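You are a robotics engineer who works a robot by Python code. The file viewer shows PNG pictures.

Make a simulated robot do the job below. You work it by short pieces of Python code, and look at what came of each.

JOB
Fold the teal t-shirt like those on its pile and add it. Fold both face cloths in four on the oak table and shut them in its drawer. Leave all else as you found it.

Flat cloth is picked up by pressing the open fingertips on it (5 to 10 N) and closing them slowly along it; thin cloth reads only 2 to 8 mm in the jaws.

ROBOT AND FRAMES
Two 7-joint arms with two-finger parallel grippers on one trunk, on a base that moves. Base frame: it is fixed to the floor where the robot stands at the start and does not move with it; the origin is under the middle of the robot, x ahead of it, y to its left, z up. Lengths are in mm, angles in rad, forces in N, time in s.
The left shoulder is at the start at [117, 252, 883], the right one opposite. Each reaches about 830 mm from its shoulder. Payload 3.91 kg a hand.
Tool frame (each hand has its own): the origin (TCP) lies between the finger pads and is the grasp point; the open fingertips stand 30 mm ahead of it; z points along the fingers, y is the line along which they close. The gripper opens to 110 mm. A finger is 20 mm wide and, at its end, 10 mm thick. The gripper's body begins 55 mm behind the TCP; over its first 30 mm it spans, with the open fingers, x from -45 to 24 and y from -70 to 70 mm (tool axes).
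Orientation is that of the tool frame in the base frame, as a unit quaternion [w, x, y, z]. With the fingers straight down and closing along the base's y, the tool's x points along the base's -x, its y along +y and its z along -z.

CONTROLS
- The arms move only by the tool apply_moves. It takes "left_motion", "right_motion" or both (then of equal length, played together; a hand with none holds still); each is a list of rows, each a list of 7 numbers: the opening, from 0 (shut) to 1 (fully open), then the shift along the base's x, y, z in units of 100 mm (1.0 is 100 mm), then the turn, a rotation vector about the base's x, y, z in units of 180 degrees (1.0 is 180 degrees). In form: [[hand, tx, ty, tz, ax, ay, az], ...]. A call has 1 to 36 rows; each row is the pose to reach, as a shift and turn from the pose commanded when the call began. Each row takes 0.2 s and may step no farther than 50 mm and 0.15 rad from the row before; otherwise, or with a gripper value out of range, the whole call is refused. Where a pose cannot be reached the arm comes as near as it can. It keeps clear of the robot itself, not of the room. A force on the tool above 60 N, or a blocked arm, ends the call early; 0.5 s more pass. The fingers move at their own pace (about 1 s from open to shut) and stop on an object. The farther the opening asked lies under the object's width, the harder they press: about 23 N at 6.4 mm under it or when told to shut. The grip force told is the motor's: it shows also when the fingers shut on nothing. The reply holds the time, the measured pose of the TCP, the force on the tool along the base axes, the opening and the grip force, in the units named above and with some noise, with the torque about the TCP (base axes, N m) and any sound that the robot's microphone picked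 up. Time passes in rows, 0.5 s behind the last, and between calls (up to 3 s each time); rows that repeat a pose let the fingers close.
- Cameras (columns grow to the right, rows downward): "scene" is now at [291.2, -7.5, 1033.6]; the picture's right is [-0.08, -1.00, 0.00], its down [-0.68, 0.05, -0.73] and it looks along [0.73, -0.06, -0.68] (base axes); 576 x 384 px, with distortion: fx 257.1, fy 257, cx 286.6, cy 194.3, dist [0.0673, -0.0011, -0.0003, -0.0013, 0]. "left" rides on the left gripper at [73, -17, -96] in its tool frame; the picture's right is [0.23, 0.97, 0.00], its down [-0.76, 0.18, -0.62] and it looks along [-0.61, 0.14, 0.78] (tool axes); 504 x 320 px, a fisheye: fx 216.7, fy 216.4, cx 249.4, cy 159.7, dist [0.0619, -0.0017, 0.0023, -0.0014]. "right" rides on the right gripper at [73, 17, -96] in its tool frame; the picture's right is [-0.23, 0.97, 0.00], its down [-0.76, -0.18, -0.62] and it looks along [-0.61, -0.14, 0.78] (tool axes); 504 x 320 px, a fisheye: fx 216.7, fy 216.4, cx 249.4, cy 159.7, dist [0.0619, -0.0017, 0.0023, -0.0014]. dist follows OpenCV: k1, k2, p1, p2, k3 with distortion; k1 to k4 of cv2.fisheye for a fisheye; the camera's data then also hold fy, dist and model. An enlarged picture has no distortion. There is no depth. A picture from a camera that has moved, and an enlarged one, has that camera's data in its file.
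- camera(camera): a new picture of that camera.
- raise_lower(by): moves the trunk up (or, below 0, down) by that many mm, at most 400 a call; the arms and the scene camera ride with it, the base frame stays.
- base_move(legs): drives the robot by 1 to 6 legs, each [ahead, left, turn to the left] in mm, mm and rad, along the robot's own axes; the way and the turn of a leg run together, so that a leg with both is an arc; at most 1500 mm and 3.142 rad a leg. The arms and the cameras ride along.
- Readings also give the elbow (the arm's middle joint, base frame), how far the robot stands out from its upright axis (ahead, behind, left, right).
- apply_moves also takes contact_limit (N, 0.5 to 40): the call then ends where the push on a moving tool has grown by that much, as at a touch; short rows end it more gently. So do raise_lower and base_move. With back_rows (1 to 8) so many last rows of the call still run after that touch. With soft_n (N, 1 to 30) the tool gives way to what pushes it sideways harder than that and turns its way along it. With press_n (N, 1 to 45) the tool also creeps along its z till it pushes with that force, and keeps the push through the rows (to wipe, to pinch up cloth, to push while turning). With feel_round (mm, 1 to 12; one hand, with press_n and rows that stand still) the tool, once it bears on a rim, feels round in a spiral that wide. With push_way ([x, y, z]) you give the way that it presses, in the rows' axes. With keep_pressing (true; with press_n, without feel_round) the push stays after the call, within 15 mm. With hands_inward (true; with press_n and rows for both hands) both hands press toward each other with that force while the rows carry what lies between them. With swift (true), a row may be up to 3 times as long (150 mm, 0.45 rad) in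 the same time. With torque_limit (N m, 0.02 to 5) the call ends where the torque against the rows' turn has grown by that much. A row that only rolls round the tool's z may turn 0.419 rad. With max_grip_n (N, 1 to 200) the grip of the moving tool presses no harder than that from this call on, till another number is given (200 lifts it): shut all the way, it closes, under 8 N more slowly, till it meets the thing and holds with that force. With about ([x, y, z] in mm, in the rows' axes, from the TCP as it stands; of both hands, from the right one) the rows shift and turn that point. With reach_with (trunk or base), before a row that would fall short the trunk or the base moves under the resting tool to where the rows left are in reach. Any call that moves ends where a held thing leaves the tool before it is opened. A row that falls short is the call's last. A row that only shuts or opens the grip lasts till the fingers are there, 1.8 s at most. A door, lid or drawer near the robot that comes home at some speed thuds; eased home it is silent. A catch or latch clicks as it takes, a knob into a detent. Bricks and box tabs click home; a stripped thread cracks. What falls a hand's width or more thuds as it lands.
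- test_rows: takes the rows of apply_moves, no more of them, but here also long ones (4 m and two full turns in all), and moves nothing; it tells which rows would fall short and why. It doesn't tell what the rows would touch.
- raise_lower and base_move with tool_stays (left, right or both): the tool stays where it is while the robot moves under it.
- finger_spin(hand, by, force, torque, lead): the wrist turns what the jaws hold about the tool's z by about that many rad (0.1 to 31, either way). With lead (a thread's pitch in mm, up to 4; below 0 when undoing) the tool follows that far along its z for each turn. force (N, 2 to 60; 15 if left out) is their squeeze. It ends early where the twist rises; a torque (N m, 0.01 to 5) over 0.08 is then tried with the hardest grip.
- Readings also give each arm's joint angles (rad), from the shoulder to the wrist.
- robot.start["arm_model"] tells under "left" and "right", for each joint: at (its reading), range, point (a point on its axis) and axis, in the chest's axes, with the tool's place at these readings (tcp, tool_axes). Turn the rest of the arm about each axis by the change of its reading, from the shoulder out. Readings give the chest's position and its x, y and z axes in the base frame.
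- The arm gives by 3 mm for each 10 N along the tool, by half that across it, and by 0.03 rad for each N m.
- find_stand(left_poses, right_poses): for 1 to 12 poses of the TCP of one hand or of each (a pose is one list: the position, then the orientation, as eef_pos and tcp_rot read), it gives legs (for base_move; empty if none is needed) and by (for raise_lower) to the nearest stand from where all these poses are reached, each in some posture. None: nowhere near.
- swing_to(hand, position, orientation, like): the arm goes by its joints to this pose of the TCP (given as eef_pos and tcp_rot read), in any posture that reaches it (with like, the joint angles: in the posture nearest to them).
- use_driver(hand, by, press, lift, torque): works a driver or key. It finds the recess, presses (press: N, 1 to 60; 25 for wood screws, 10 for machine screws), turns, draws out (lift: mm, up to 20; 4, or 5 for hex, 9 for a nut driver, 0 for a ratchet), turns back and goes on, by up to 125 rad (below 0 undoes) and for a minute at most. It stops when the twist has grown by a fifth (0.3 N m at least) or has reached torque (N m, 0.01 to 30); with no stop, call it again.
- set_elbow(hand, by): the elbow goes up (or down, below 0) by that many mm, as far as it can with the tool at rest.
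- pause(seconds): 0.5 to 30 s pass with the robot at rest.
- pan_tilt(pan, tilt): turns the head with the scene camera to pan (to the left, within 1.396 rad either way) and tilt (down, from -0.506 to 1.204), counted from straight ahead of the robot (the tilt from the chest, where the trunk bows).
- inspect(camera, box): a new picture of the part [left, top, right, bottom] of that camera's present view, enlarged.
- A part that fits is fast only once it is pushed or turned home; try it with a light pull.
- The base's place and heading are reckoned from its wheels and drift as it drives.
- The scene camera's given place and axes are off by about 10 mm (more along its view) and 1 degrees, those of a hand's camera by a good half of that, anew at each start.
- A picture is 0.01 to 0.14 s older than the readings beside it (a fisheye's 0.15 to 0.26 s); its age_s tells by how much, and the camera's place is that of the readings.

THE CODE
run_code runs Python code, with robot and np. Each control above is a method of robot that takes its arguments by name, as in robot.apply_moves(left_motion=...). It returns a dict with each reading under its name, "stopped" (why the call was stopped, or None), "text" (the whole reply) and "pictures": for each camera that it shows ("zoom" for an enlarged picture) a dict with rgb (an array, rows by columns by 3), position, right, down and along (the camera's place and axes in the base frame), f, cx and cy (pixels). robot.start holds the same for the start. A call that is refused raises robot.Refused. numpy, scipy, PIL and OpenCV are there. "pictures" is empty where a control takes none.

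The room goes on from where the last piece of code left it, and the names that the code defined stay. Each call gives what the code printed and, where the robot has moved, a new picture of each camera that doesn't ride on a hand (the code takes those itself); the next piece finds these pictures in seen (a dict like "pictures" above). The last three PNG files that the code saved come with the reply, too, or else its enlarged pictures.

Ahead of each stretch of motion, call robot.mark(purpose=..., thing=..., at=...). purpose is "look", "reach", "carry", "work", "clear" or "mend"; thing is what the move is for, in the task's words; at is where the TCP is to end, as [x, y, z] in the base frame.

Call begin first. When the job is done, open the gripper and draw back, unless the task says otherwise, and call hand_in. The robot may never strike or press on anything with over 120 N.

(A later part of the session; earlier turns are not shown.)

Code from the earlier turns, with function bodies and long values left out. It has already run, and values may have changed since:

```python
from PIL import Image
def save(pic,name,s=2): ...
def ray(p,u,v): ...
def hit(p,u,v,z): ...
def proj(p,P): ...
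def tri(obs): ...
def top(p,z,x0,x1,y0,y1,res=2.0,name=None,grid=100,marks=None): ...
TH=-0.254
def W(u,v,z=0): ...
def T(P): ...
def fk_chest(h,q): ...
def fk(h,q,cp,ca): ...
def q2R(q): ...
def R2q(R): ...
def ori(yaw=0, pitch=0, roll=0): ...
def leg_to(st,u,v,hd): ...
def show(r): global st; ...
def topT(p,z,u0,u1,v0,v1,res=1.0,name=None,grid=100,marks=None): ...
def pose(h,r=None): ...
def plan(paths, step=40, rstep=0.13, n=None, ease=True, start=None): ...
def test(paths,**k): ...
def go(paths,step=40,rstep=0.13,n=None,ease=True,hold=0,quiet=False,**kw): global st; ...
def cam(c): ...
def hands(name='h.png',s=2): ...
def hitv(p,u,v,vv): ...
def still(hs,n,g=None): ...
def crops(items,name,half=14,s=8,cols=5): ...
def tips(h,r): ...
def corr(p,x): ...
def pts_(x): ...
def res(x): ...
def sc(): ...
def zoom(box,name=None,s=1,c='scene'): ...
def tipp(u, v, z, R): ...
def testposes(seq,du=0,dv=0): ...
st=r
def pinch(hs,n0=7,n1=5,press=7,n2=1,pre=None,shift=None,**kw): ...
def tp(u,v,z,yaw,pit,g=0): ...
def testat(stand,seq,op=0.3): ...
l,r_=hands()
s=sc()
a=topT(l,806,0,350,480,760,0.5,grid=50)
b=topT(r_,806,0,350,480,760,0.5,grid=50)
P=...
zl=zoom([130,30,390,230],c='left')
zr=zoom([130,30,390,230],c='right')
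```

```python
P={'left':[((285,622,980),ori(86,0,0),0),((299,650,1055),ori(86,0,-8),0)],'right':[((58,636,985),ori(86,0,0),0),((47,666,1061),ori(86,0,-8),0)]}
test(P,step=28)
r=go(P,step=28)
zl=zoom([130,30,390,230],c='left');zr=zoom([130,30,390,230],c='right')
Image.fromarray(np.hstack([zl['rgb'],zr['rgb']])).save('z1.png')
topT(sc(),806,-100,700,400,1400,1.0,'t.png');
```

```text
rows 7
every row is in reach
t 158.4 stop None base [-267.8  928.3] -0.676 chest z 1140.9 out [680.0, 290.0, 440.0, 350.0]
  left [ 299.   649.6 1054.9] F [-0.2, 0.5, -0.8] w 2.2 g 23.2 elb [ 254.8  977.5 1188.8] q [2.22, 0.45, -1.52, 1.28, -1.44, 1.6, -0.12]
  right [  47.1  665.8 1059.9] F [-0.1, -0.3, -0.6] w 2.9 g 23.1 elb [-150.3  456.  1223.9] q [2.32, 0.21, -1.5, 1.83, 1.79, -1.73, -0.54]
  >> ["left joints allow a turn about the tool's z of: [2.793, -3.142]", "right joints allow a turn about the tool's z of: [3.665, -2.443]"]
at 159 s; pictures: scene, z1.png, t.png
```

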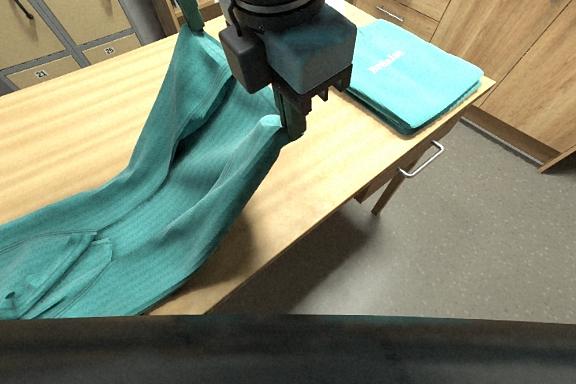

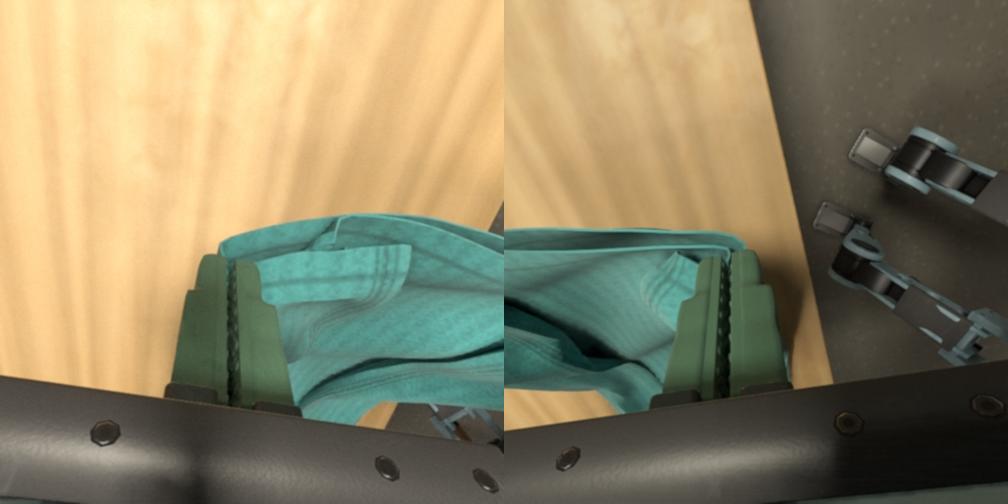

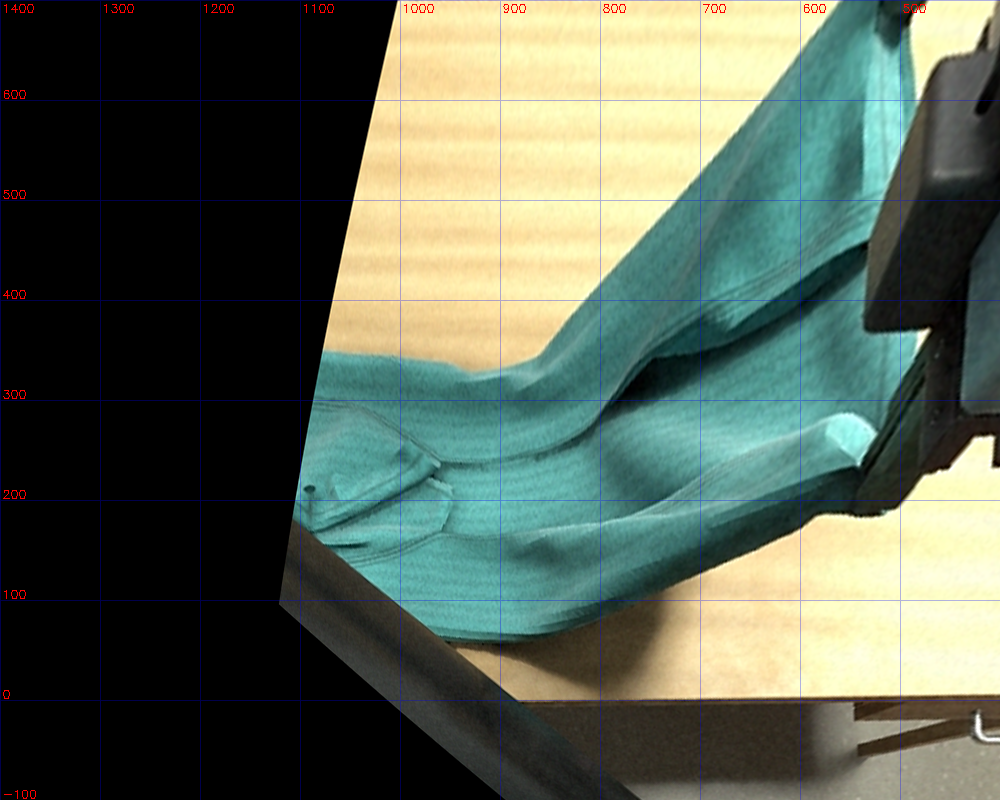

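```python
def tq(u,v,z,yaw,pit,rol,g=0): R=ori(yaw,pit,rol);return (tipp(u,v,z,R),R,g)
for stand in ((-268,1243,-38.7),(-268,1270,-38.7)):
  for rl,rr,pr in ((-50,-45,-25),(-50,-30,-20),(-50,-20,0),(-50,0,0)):
    print(rl,rr,pr,end=' ')
    testat(stand,{'left':[tq(299,960,1025,86,0,-8),tq(322,1085,925,86,0,rl*.6),tq(338,1195,822,86,0,rl)],
       'right':[tq(47,978,1030,86,0,-8),tq(72,1100,930,86,pr*.6,rr*.6),tq(92,1213,826,86,pr,rr)]},0)
```

```text
-50 -45 -25 (-268, 1243, -38.7) right hand would fall short: row 2, 3 (row 2: the arm would meet the robot's body; short by 52.0 mm and 0.122 rad; no clear posture reaches the last pose from here; it does with the base 0.0 mm ahead and 300.0 to the left; with reach_with the robot looks for a place from which the rows are in reach)
-50 -30 -20 (-268, 1243, -38.7) right hand would fall short: row 2, 3 (row 2: the arm would meet the robot's body; short by 10.0 mm and 0.017 rad; no clear posture reaches the last pose from here; it does with the base 0.0 mm ahead and 200.0 to the left; with reach_with the robot looks for a place from which the rows are in reach)
-50 -20 0 (-268, 1243, -38.7) right hand would fall short: row 3 (row 3: the arm would meet the robot's body; short by 119.0 mm and 0.105 rad; no clear posture reaches the last pose from here; it does with the base 0.0 mm ahead and 100.0 to the left; it does with the tool turned by [0.489, -0.157, 0.017] rad about the base axes; with reach_with the robot looks for a place from which the rows are in reach)
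-50 0 0 (-268, 1243, -38.7) right hand would fall short: row 3 (row 3: the arm would meet the robot's body; short by 39.0 mm and 0.0 rad; no clear posture reaches the last pose from here; it does with the base 71.0 mm ahead and 71.0 to the left; it does with the tool turned by [0.244, -0.087, 0.0] rad about the base axes; with reach_with the robot looks for a place from which the rows are in reach)
-50 -45 -25 (-268, 1270, -38.7) right hand would fall short: row 2, 3 (row 2: the arm would meet the robot's body; short by 32.0 mm and 0.087 rad; no clear posture reaches the last pose from here; it does with the base 0.0 mm ahead and 300.0 to the left; with reach_with the robot looks for a place from which the rows are in reach)
-50 -30 -20 (-268, 1270, -38.7) right hand would fall short: row 3 (row 3: the arm would meet the robot's body; short by 151.0 mm and 0.244 rad; no clear posture reaches the last pose from here; it does with the base 0.0 mm ahead and 200.0 to the left; with reach_with the robot looks for a place from which the rows are in reach)
-50 -20 0 (-268, 1270, -38.7) right hand would fall short: row 3 (row 3: the arm would meet the robot's body; short by 89.0 mm and 0.07 rad; no clear posture reaches the last pose from here; it does with the base 0.0 mm ahead and 100.0 to the left; it does with the tool turned by [0.489, -0.157, 0.017] rad about the base axes; with reach_with the robot looks for a place from which the rows are in reach)
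-50 0 0 (-268, 1270, -38.7) every row is in reach
at 159 s; pictures: scene
```

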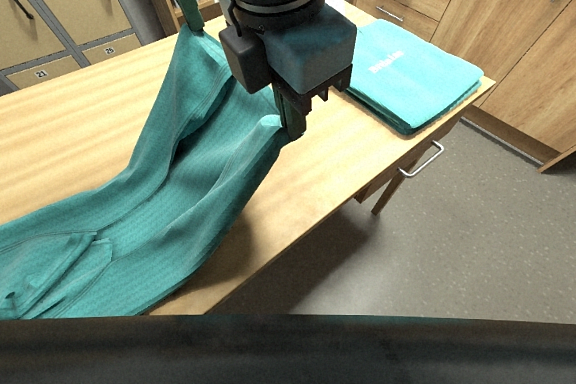

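```python
robot.mark(purpose='work',thing='teal t-shirt',at=list(W(312,966,1055)))
r=robot.base_move(legs=[leg_to(st,-255,1245,st['robot x, y, heading'][2]-TH)]);show(r)
r=robot.pan_tilt(pan=0.35,tilt=1.05);st=r
l,r_=hands()
topT(sc(),806,-100,700,500,1500,1.0,'t.png');
```

```text
t 166.3 stop stopped in leg 1: the robot was blocked (the scanner: something stands in the base's way); the commanded pose is now the measured one base [-250.6 1218. ] -0.667 chest z 1141.2 out [680.0, 290.0, 440.0, 350.0]
  left [ 317.   945.4 1054.5] F [-0.1, 0.6, -0.3] w 2.2 g 23.5 elb [ 270.  1272.7 1188.9] q [2.22, 0.45, -1.52, 1.28, -1.44, 1.6, -0.12]
  right [  65.3  959.4 1060. ] F [-0.1, -0.4, -0.7] w 2.9 g 23.4 elb [-129.9  747.2 1224.1] q [2.32, 0.21, -1.5, 1.83, 1.78, -1.73, -0.55]
  >> ['stops so far: 1', "stopped in leg 1: the robot was blocked (the scanner: something stands in the base's way); the commanded pose is now the measured one"]
at 170 s; pictures: scene, h.png, t.png
```

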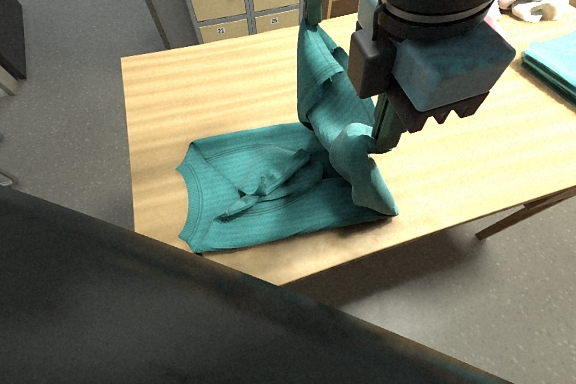

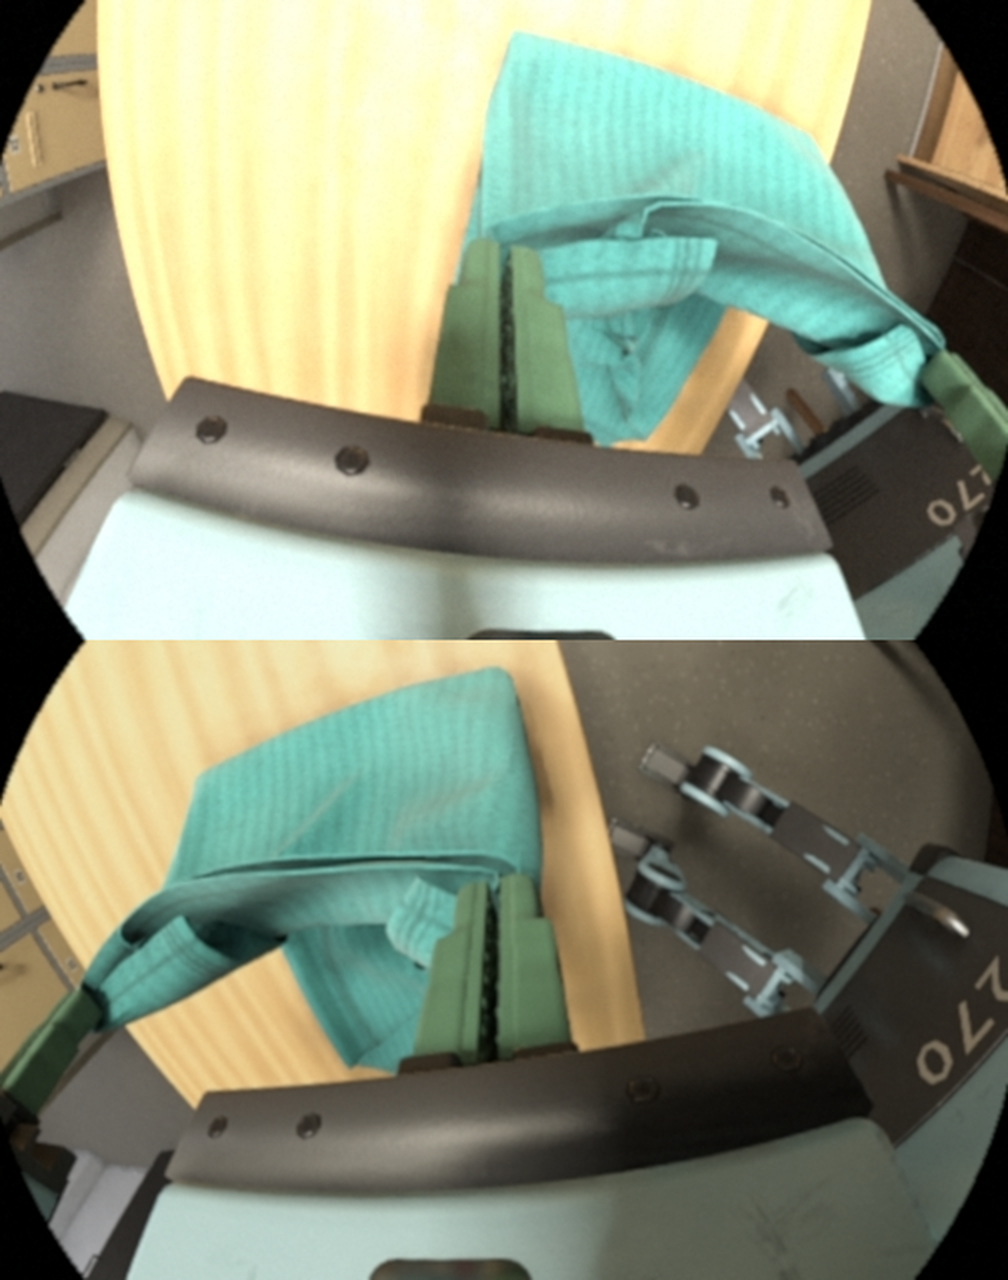

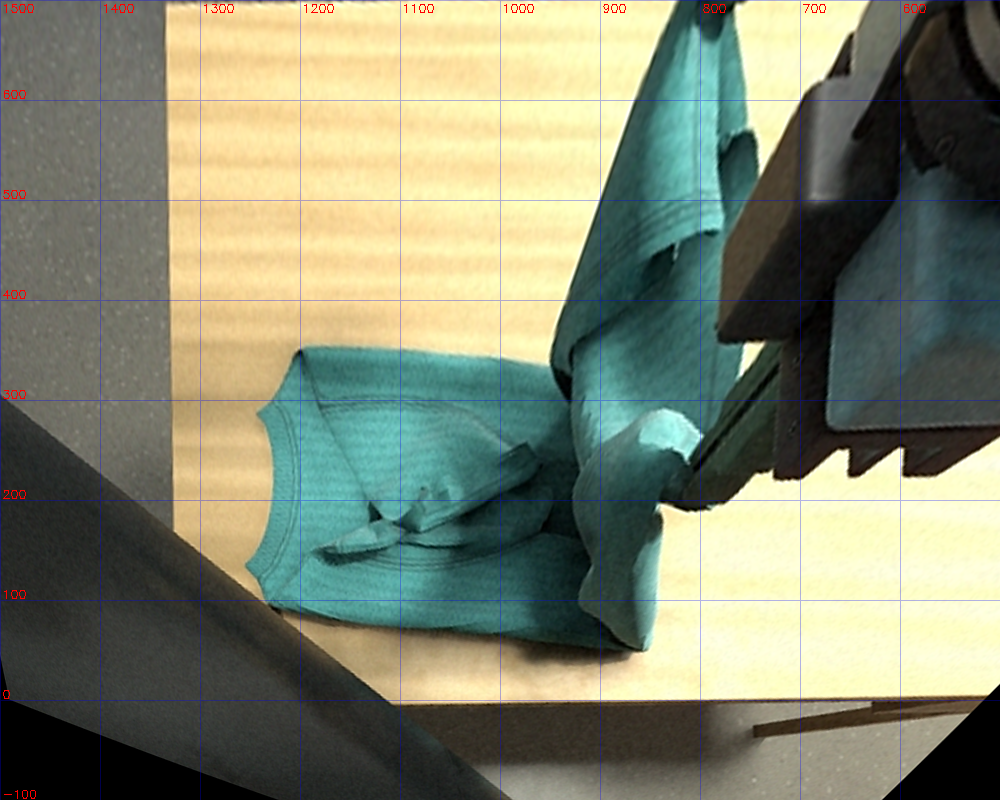

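```python
for rr,pr in ((10,-10),(15,-10),(20,-15),(25,-10)):
    P={'left':[tq(325,1025,950,86,0,-20),tq(333,1105,875,86,0,-35),tq(339,1172,826,86,0,-45)],
       'right':[tq(75,1041,955,86,pr*.3,-2),tq(84,1122,880,86,pr*.7,rr*.6),tq(91,1188,826,86,pr,rr)]}
    print(rr,pr);test(P,step=26)
```

```text
10 -10
rows 15
every row is in reach
15 -10
rows 15
every row is in reach
20 -15
rows 15
every row is in reach
25 -10
rows 15
every row is in reach
at 174 s; pictures: scene
```

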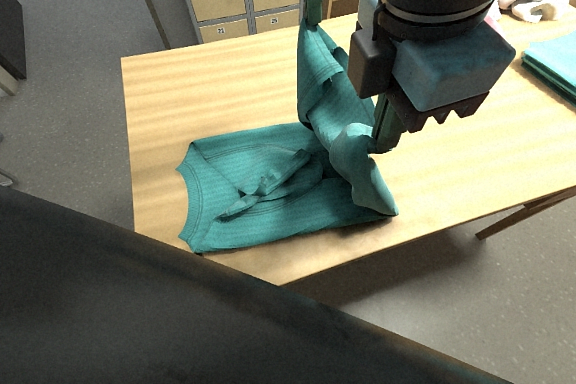

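```python
rr,pr=10,-10
P={'left':[tq(325,1025,955,86,0,-20),tq(333,1105,880,86,0,-35),tq(340,1172,826,86,0,-45)],
   'right':[tq(75,1041,960,86,pr*.3,-2),tq(84,1122,885,86,pr*.7,rr*.6),tq(91,1188,826,86,pr,rr)]}
robot.mark(purpose='work',thing='teal t-shirt',at=list(W(*P['left'][-1][0])))
r=go(P,step=26)
l,r_=hands()
topT(sc(),812,-100,700,500,1500,1.0,'t.png');
```

```text
t 177.7 stop None base [-250.6 1218. ] -0.667 chest z 1141.1 out [510.0, 290.0, 640.0, 320.0]
  left [ 340.  1193.5  847. ] F [-0.4, 0.0, 0.0] w 2.2 g 22.8 elb [ 211.2 1582.9 1097.1] q [1.56, 1.43, -1.5, 1.93, -1.25, 0.52, -0.81]
  right [  96.3 1182.8  855. ] F [-0.7, -0.8, 0.4] w 2.9 g 22.9 elb [ -42.   894.2 1051.9] q [1.79, -0.31, -1.63, 1.42, 1.56, -1.48, -0.45]
  >> ["left joints allow a turn about the tool's z of: [2.094, -3.84]", "right joints allow a turn about the tool's z of: [3.491, -2.443]", 'stops so far: 1']
at 180 s; pictures: scene, h.png, t.png
```

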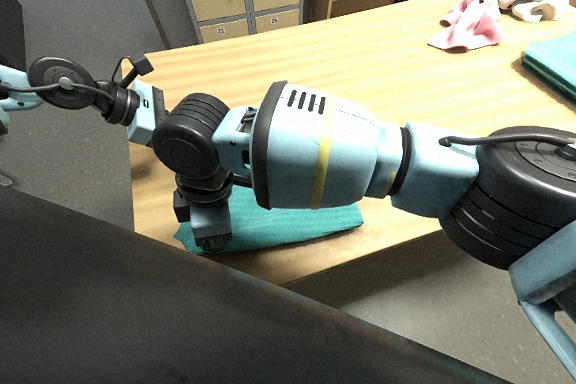

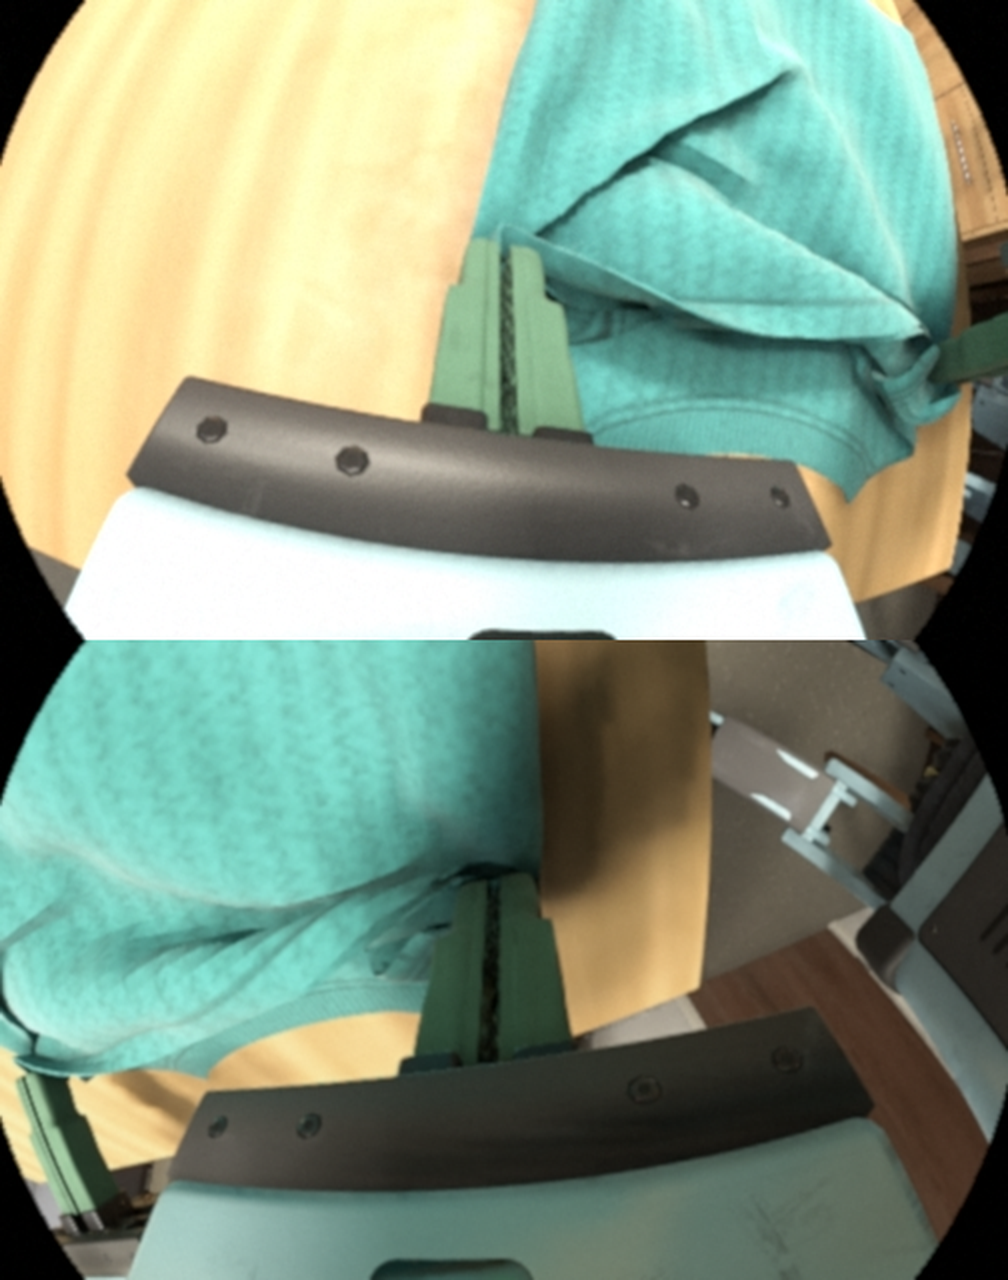

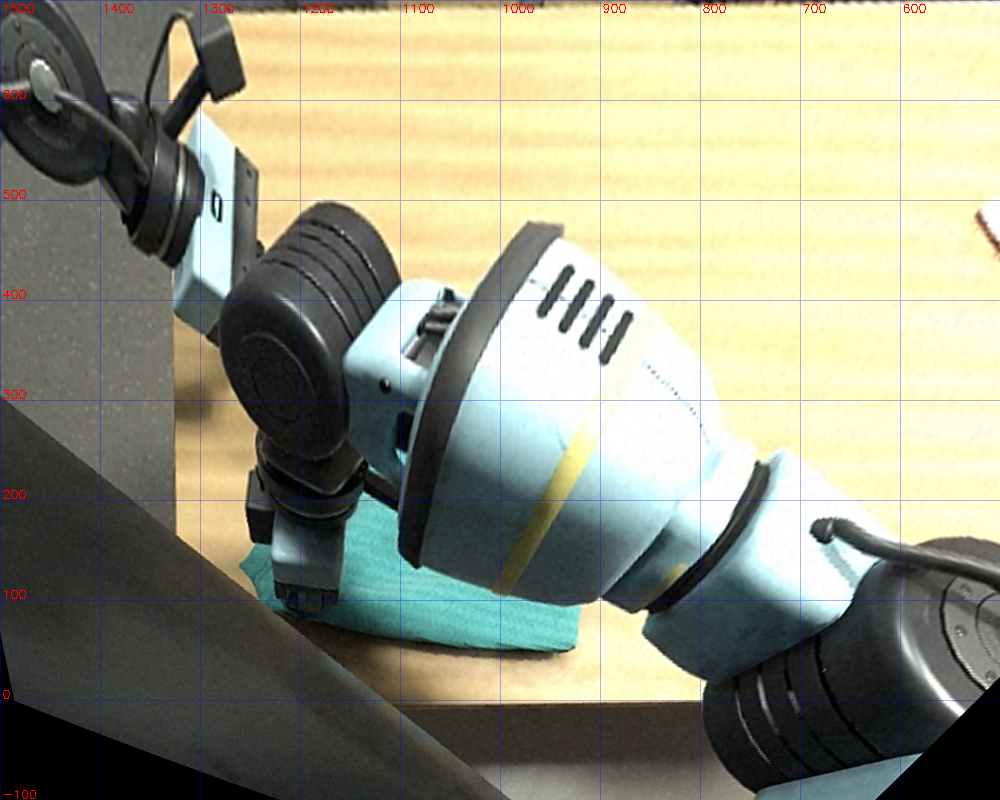

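```python
zl=zoom([230,0,504,270],'z1.png',2,c='left');zr=zoom([0,0,300,260],'z2.png',2,c='right')
a=topT(l,818,0,420,860,1340,0.8,grid=50);b=topT(r_,818,0,420,860,1340,0.8,grid=50)
Image.fromarray(np.hstack([a,b])).save('t2.png')
```

```text
at 185 s; pictures: z1.png, z2.png, t2.png
```

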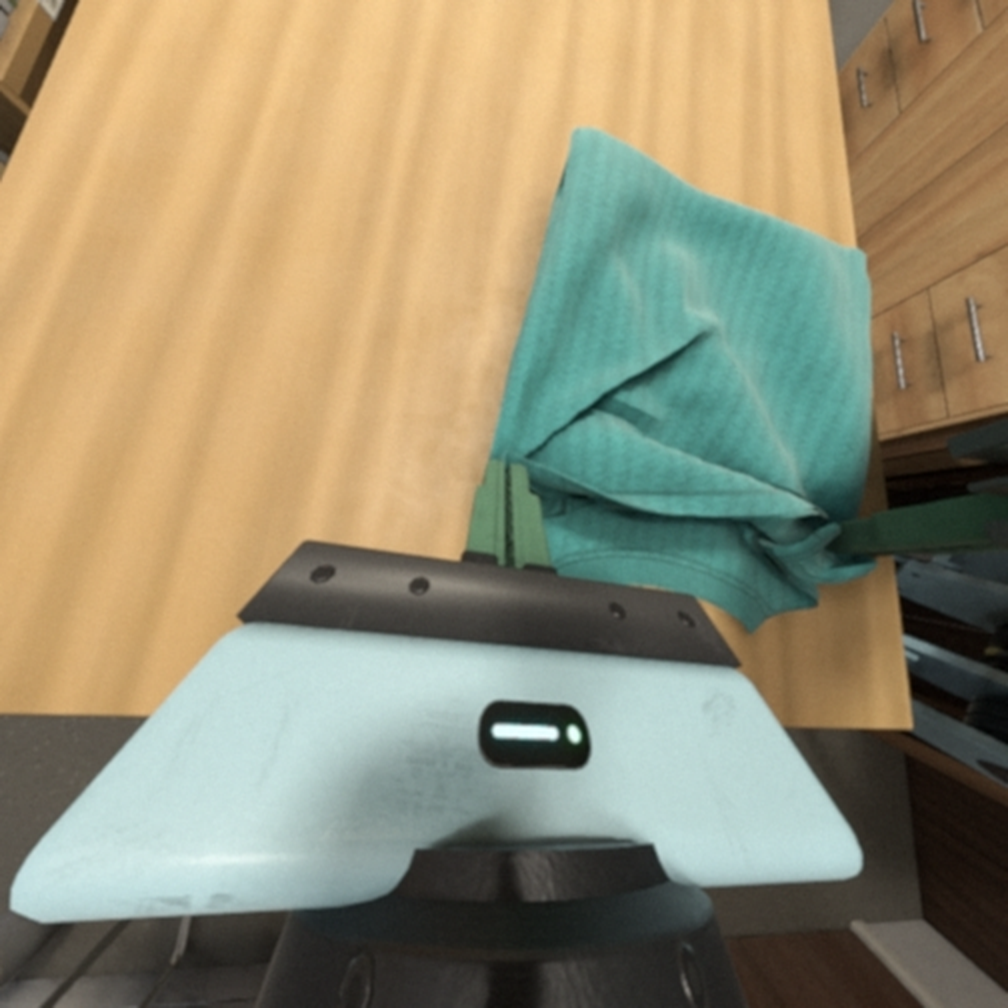

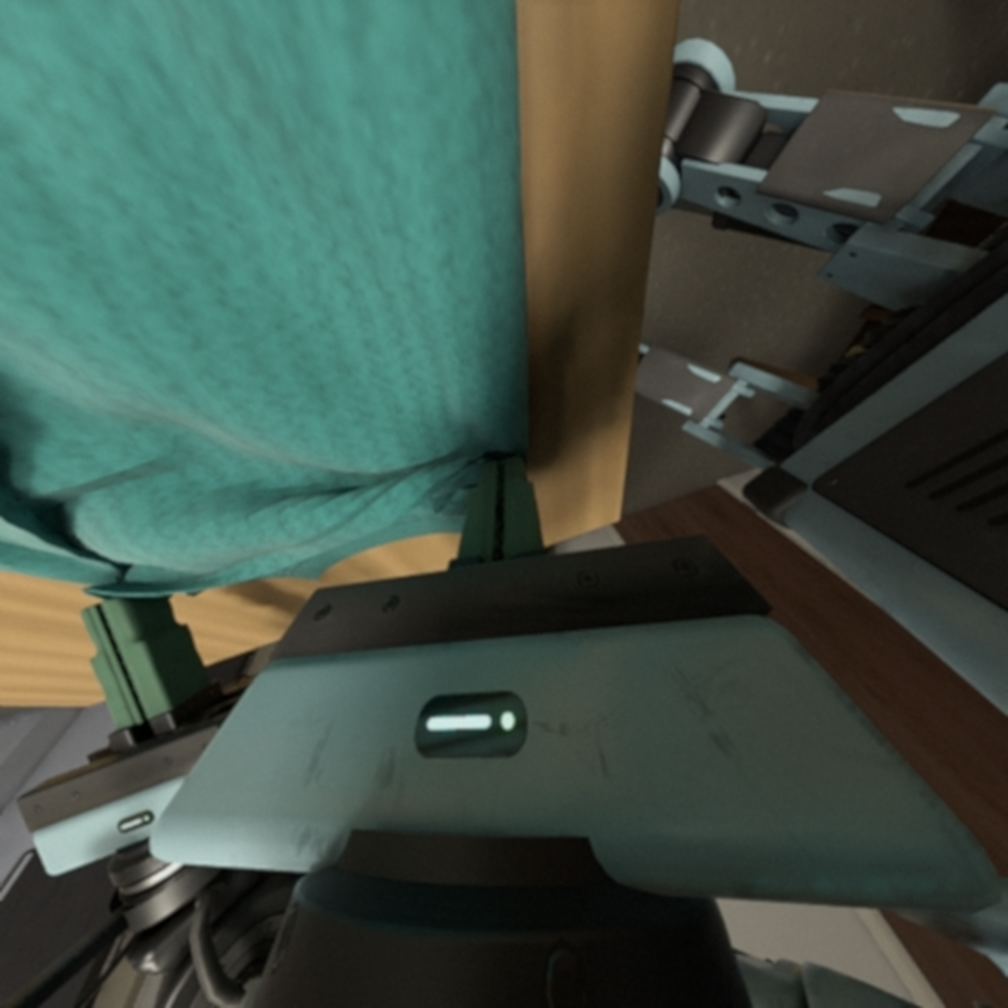

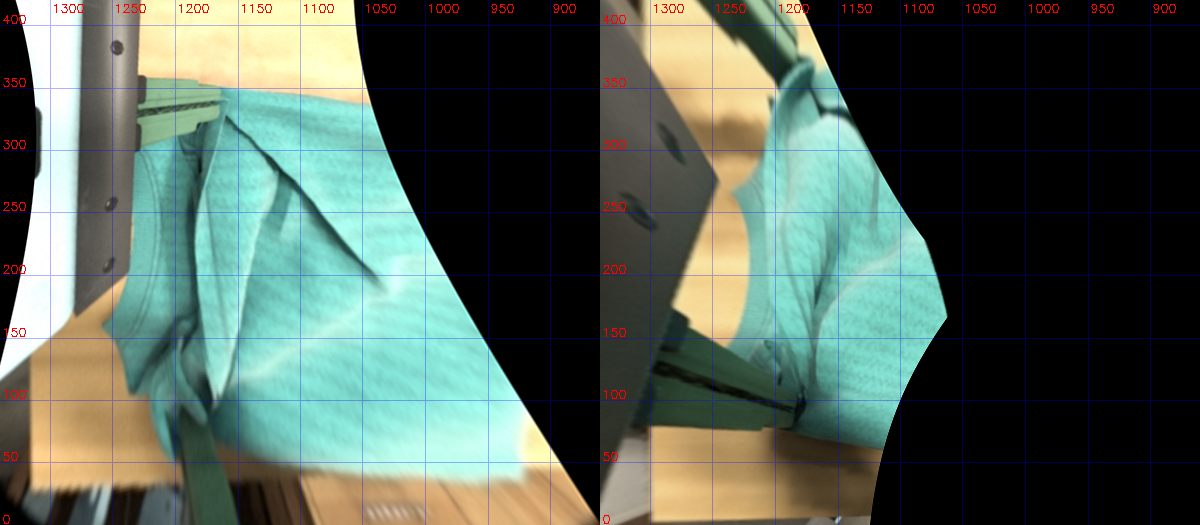

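```python
s=sc()
za=zoom([300,170,400,250],'z1.png',2)
for n,px,z in (('foldfar',(582,130),820),('foldmid',(700,192),820),('foldnear',(866,252),820),('neck',(753,630),802),('shoulder',(818,603),805),('corner',(912,728),800)): print(n,T(hit(zl,px[0]/2,px[1]/2,z)))
print(T(hit(s,363,225,810)),T(hit(s,363,225,820)),T(hit(s,173,236,802)))
X,e=tri([(zl,433,126),(s,363,224)]);print(T(X),e)
```

```text
foldfar [309.  886.7 820. ]
foldmid [204.4 913.6 820. ]
foldnear [ 40.1 926.9 820. ]
neck [ 135.8 1261.8  802. ]
shoulder [  81.7 1236.8  805. ]
corner [  -9.8 1327.1  800. ]
[ 48.3 927.5 810. ] [ 45.3 931.7 820. ] [ 139.8 1264.1  802. ]
[ 46.1 932.2 822.8] [array([-0. , -0.1]), array([-0.,  0.])]
at 185 s; pictures: z1.png
```

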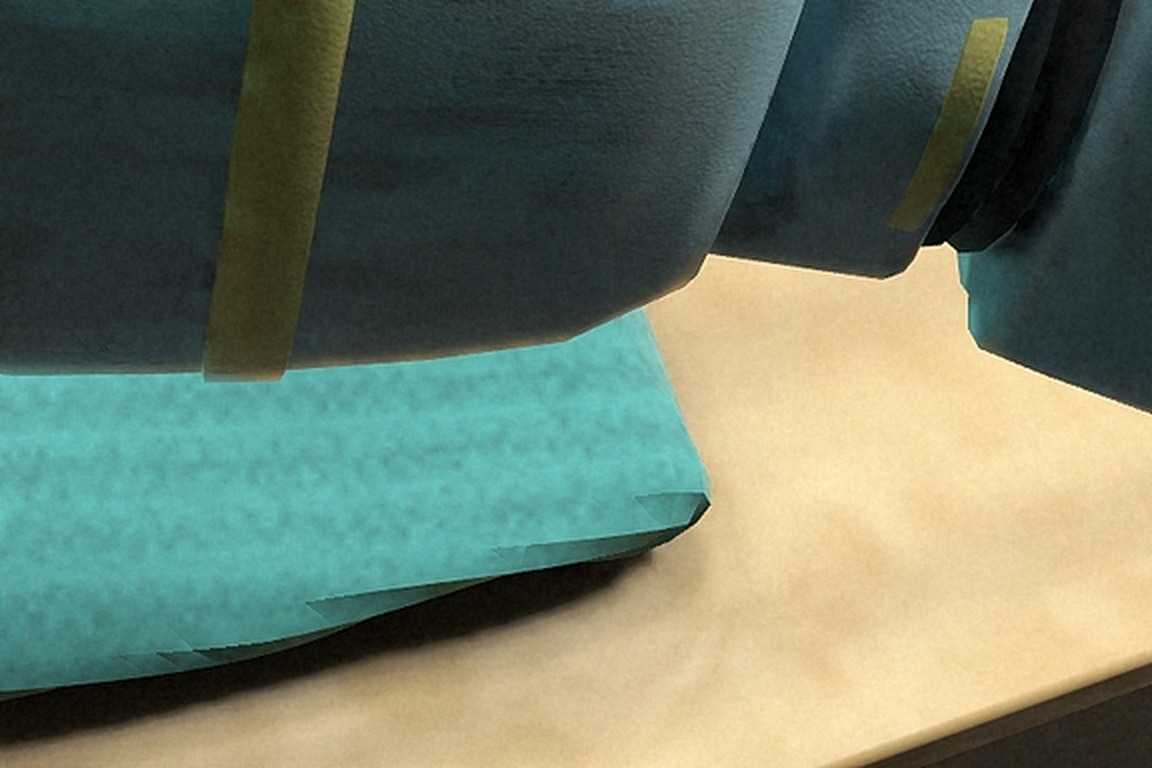

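```python
P={'left':[tq(349,1194,824,86,0,-48)],'right':[tq(85,1188,826,86,-10,10)]}
r=go(P,n=3,ease=False,quiet=True)
robot.mark(purpose='clear',thing='teal t-shirt',at=list(W(340,1270,930)))
r=go({'left':[(None,None,22)],'right':[(None,None,22)]},n=1,ease=False,quiet=True)
P={'left':[tq(349,1225,836,86,0,-45,22),tq(340,1265,895,86,0,-25,22)],'right':[tq(85,1198,850,86,-10,12,22),tq(80,1185,900,86,-10,12,22)]}
test(P,step=26);r=go(P,step=26)
l,r_=hands()
```

```text
rows 5
every row is in reach
t 189.9 stop None base [-250.6 1218. ] -0.667 chest z 1141.1 out [470.0, 290.0, 650.0, 320.0]
  left [ 339.  1277.1  921.9] F [-0.4, 0.5, -0.3] w 22.2 g 0.1 elb [ 179.1 1619.  1132.1] q [1.63, 1.6, -1.28, 2.05, -1.4, 1.06, -0.58]
  right [  85.2 1178.9  928.2] F [-0.4, -0.2, -0.8] w 21.8 g 0.2 elb [ -41.5  877.  1079. ] q [1.87, -0.27, -1.49, 1.54, 1.64, -1.57, -0.38]
  >> ["left joints allow a turn about the tool's z of: [2.269, -3.491]", "right joints allow a turn about the tool's z of: [3.316, -2.618]", 'stops so far: 1']
at 190 s; pictures: scene, h.png
```

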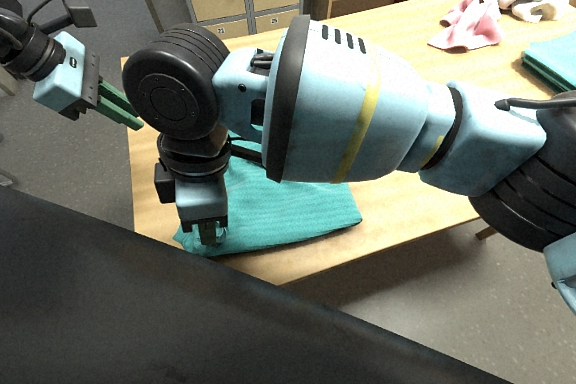

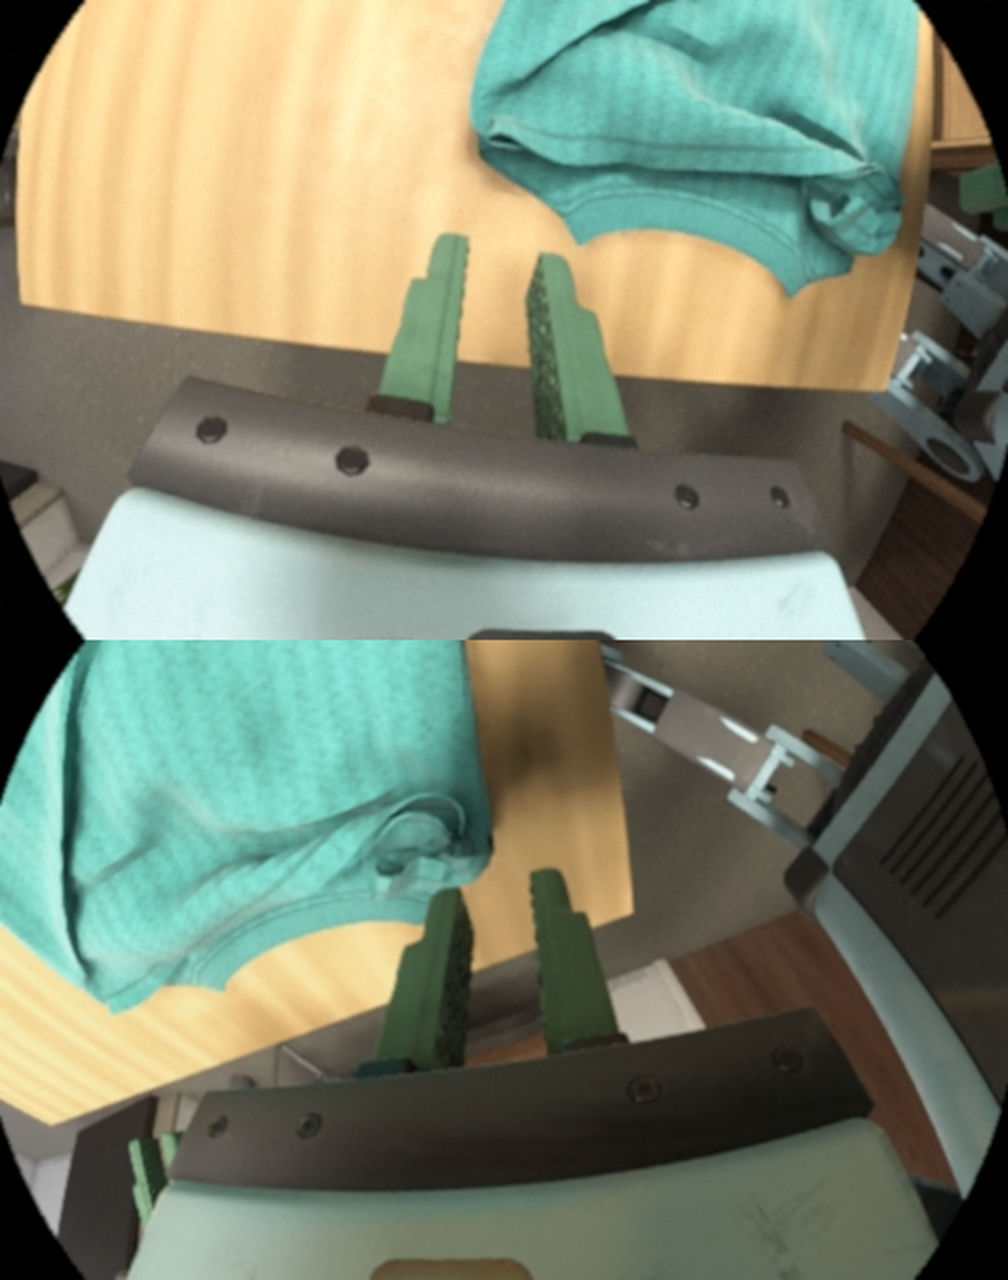

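```python
def legs_via(pts):
    cur={'robot x, y, heading':list(st['robot x, y, heading'])};L=[]
    for u,v,hd in pts:
        L.append(leg_to(cur,u,v,np.radians(hd)));g=W(u,v);cur={'robot x, y, heading':[g[0],g[1],TH+np.radians(hd)]}
    return L
robot.mark(purpose='reach',thing='teal t-shirt',at=list(W(330,1300,925)))
r=robot.base_move(legs=legs_via([(-340,1400,-48),(-170,1680,-70),(200,1730,-90)]));show(r)
r=robot.pan_tilt(pan=0.0,tilt=0.9);st=r
l,r_=hands()
```

```text
t 198.0 stop None base [ 193.4 1729.4] -1.565 chest z 1140.9 out [470.0, 290.0, 650.0, 320.0]
  left [ 613.5 1311.7  921. ] F [0.2, 0.6, -0.2] w 22.2 g 0.0 elb [ 780.7 1650.3 1132. ] q [1.63, 1.6, -1.28, 2.05, -1.41, 1.06, -0.58]
  right [ 377.9 1448.5  928.1] F [-0.4, 0.2, -0.6] w 21.8 g 0.1 elb [  62.6 1358.5 1079.1] q [1.87, -0.27, -1.49, 1.54, 1.64, -1.57, -0.38]
  >> ['stops so far: 1']
at 199 s; pictures: scene, h.png
```

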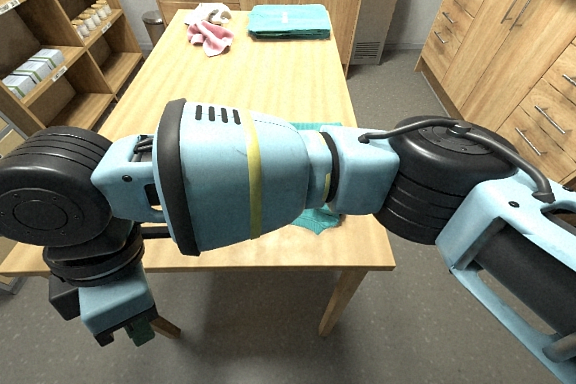

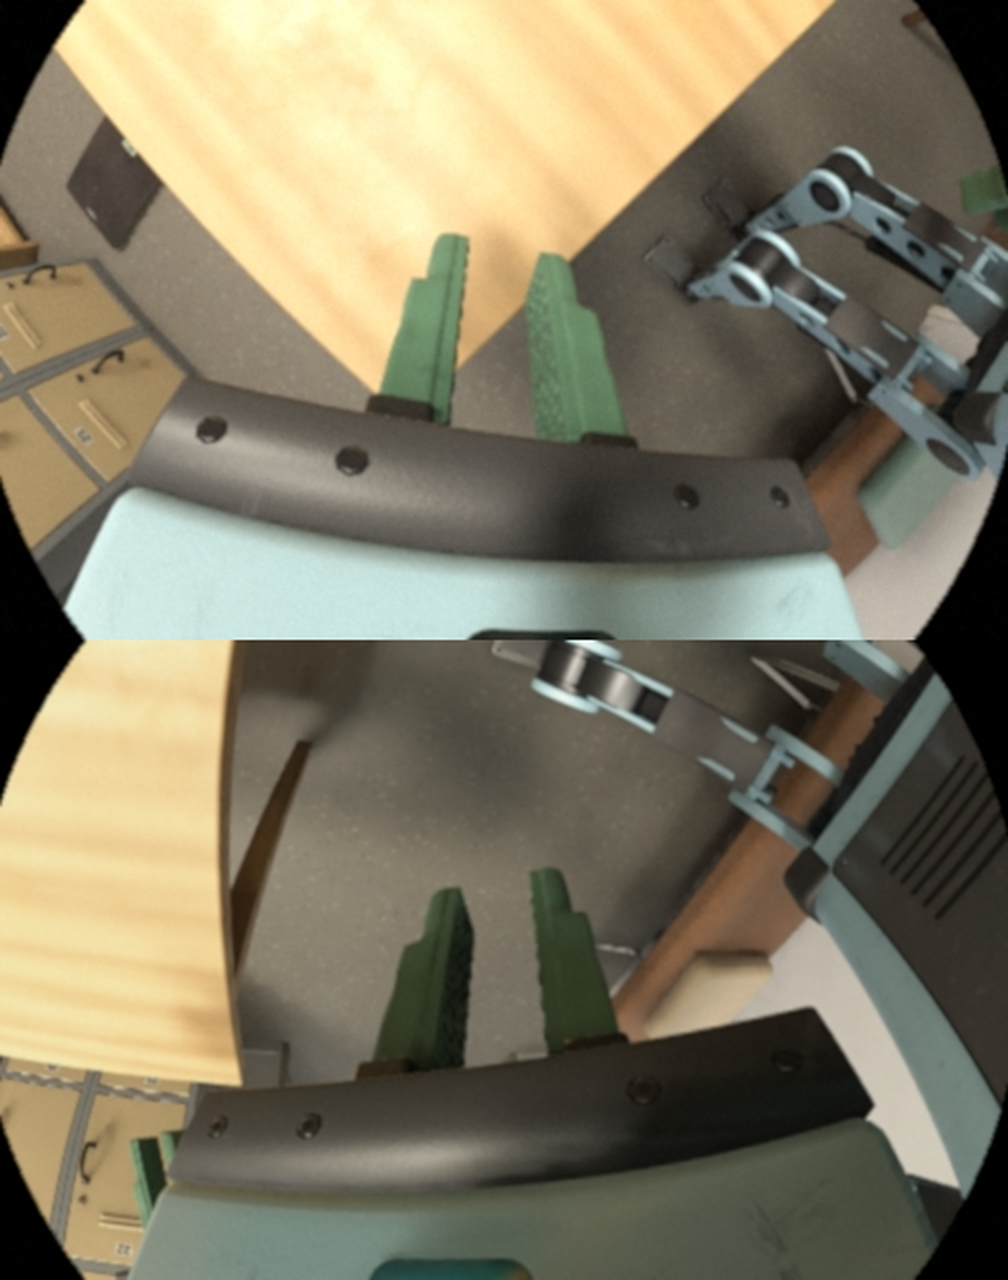

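```python
P={'left':[((480,1250,920),ori(15),22),((375,1215,905),ori(0),22)],'right':[((200,1330,925),ori(15),22),((45,1225,905),ori(0),22)]}
test(P);r=go(P)
l,r_=hands()
s=sc();topT(s,812,-100,500,800,1400,0.6,'t.png',grid=50);
za=zoom([200,105,380,245],'z1.png',2)
```

```text
rows 13
every row is in reach
t 202.9 stop None base [ 193.5 1729.3] -1.565 chest z 1141.1 out [580.0, 290.0, 500.0, 490.0]
  left [ 375.7 1215.4  905.5] F [0.0, 0.3, -0.1] w 22.2 g 0.1 elb [ 626.1 1392.9 1074.1] q [1.82, 0.65, -1.37, 1.73, -1.74, 1.66, -0.52]
  right [  45.4 1225.6  904.8] F [-0.4, 0.2, -0.7] w 21.8 g 0.1 elb [-223.2 1377.4 1098.8] q [1.93, 0.62, -1.53, 1.76, 1.47, -1.57, -0.42]
  >> ["left joints allow a turn about the tool's z of: [2.443, -3.665]", "right joints allow a turn about the tool's z of: [3.491, -2.443]", 'stops so far: 1']
at 203 s; pictures: scene, h.png, t.png, z1.png
```

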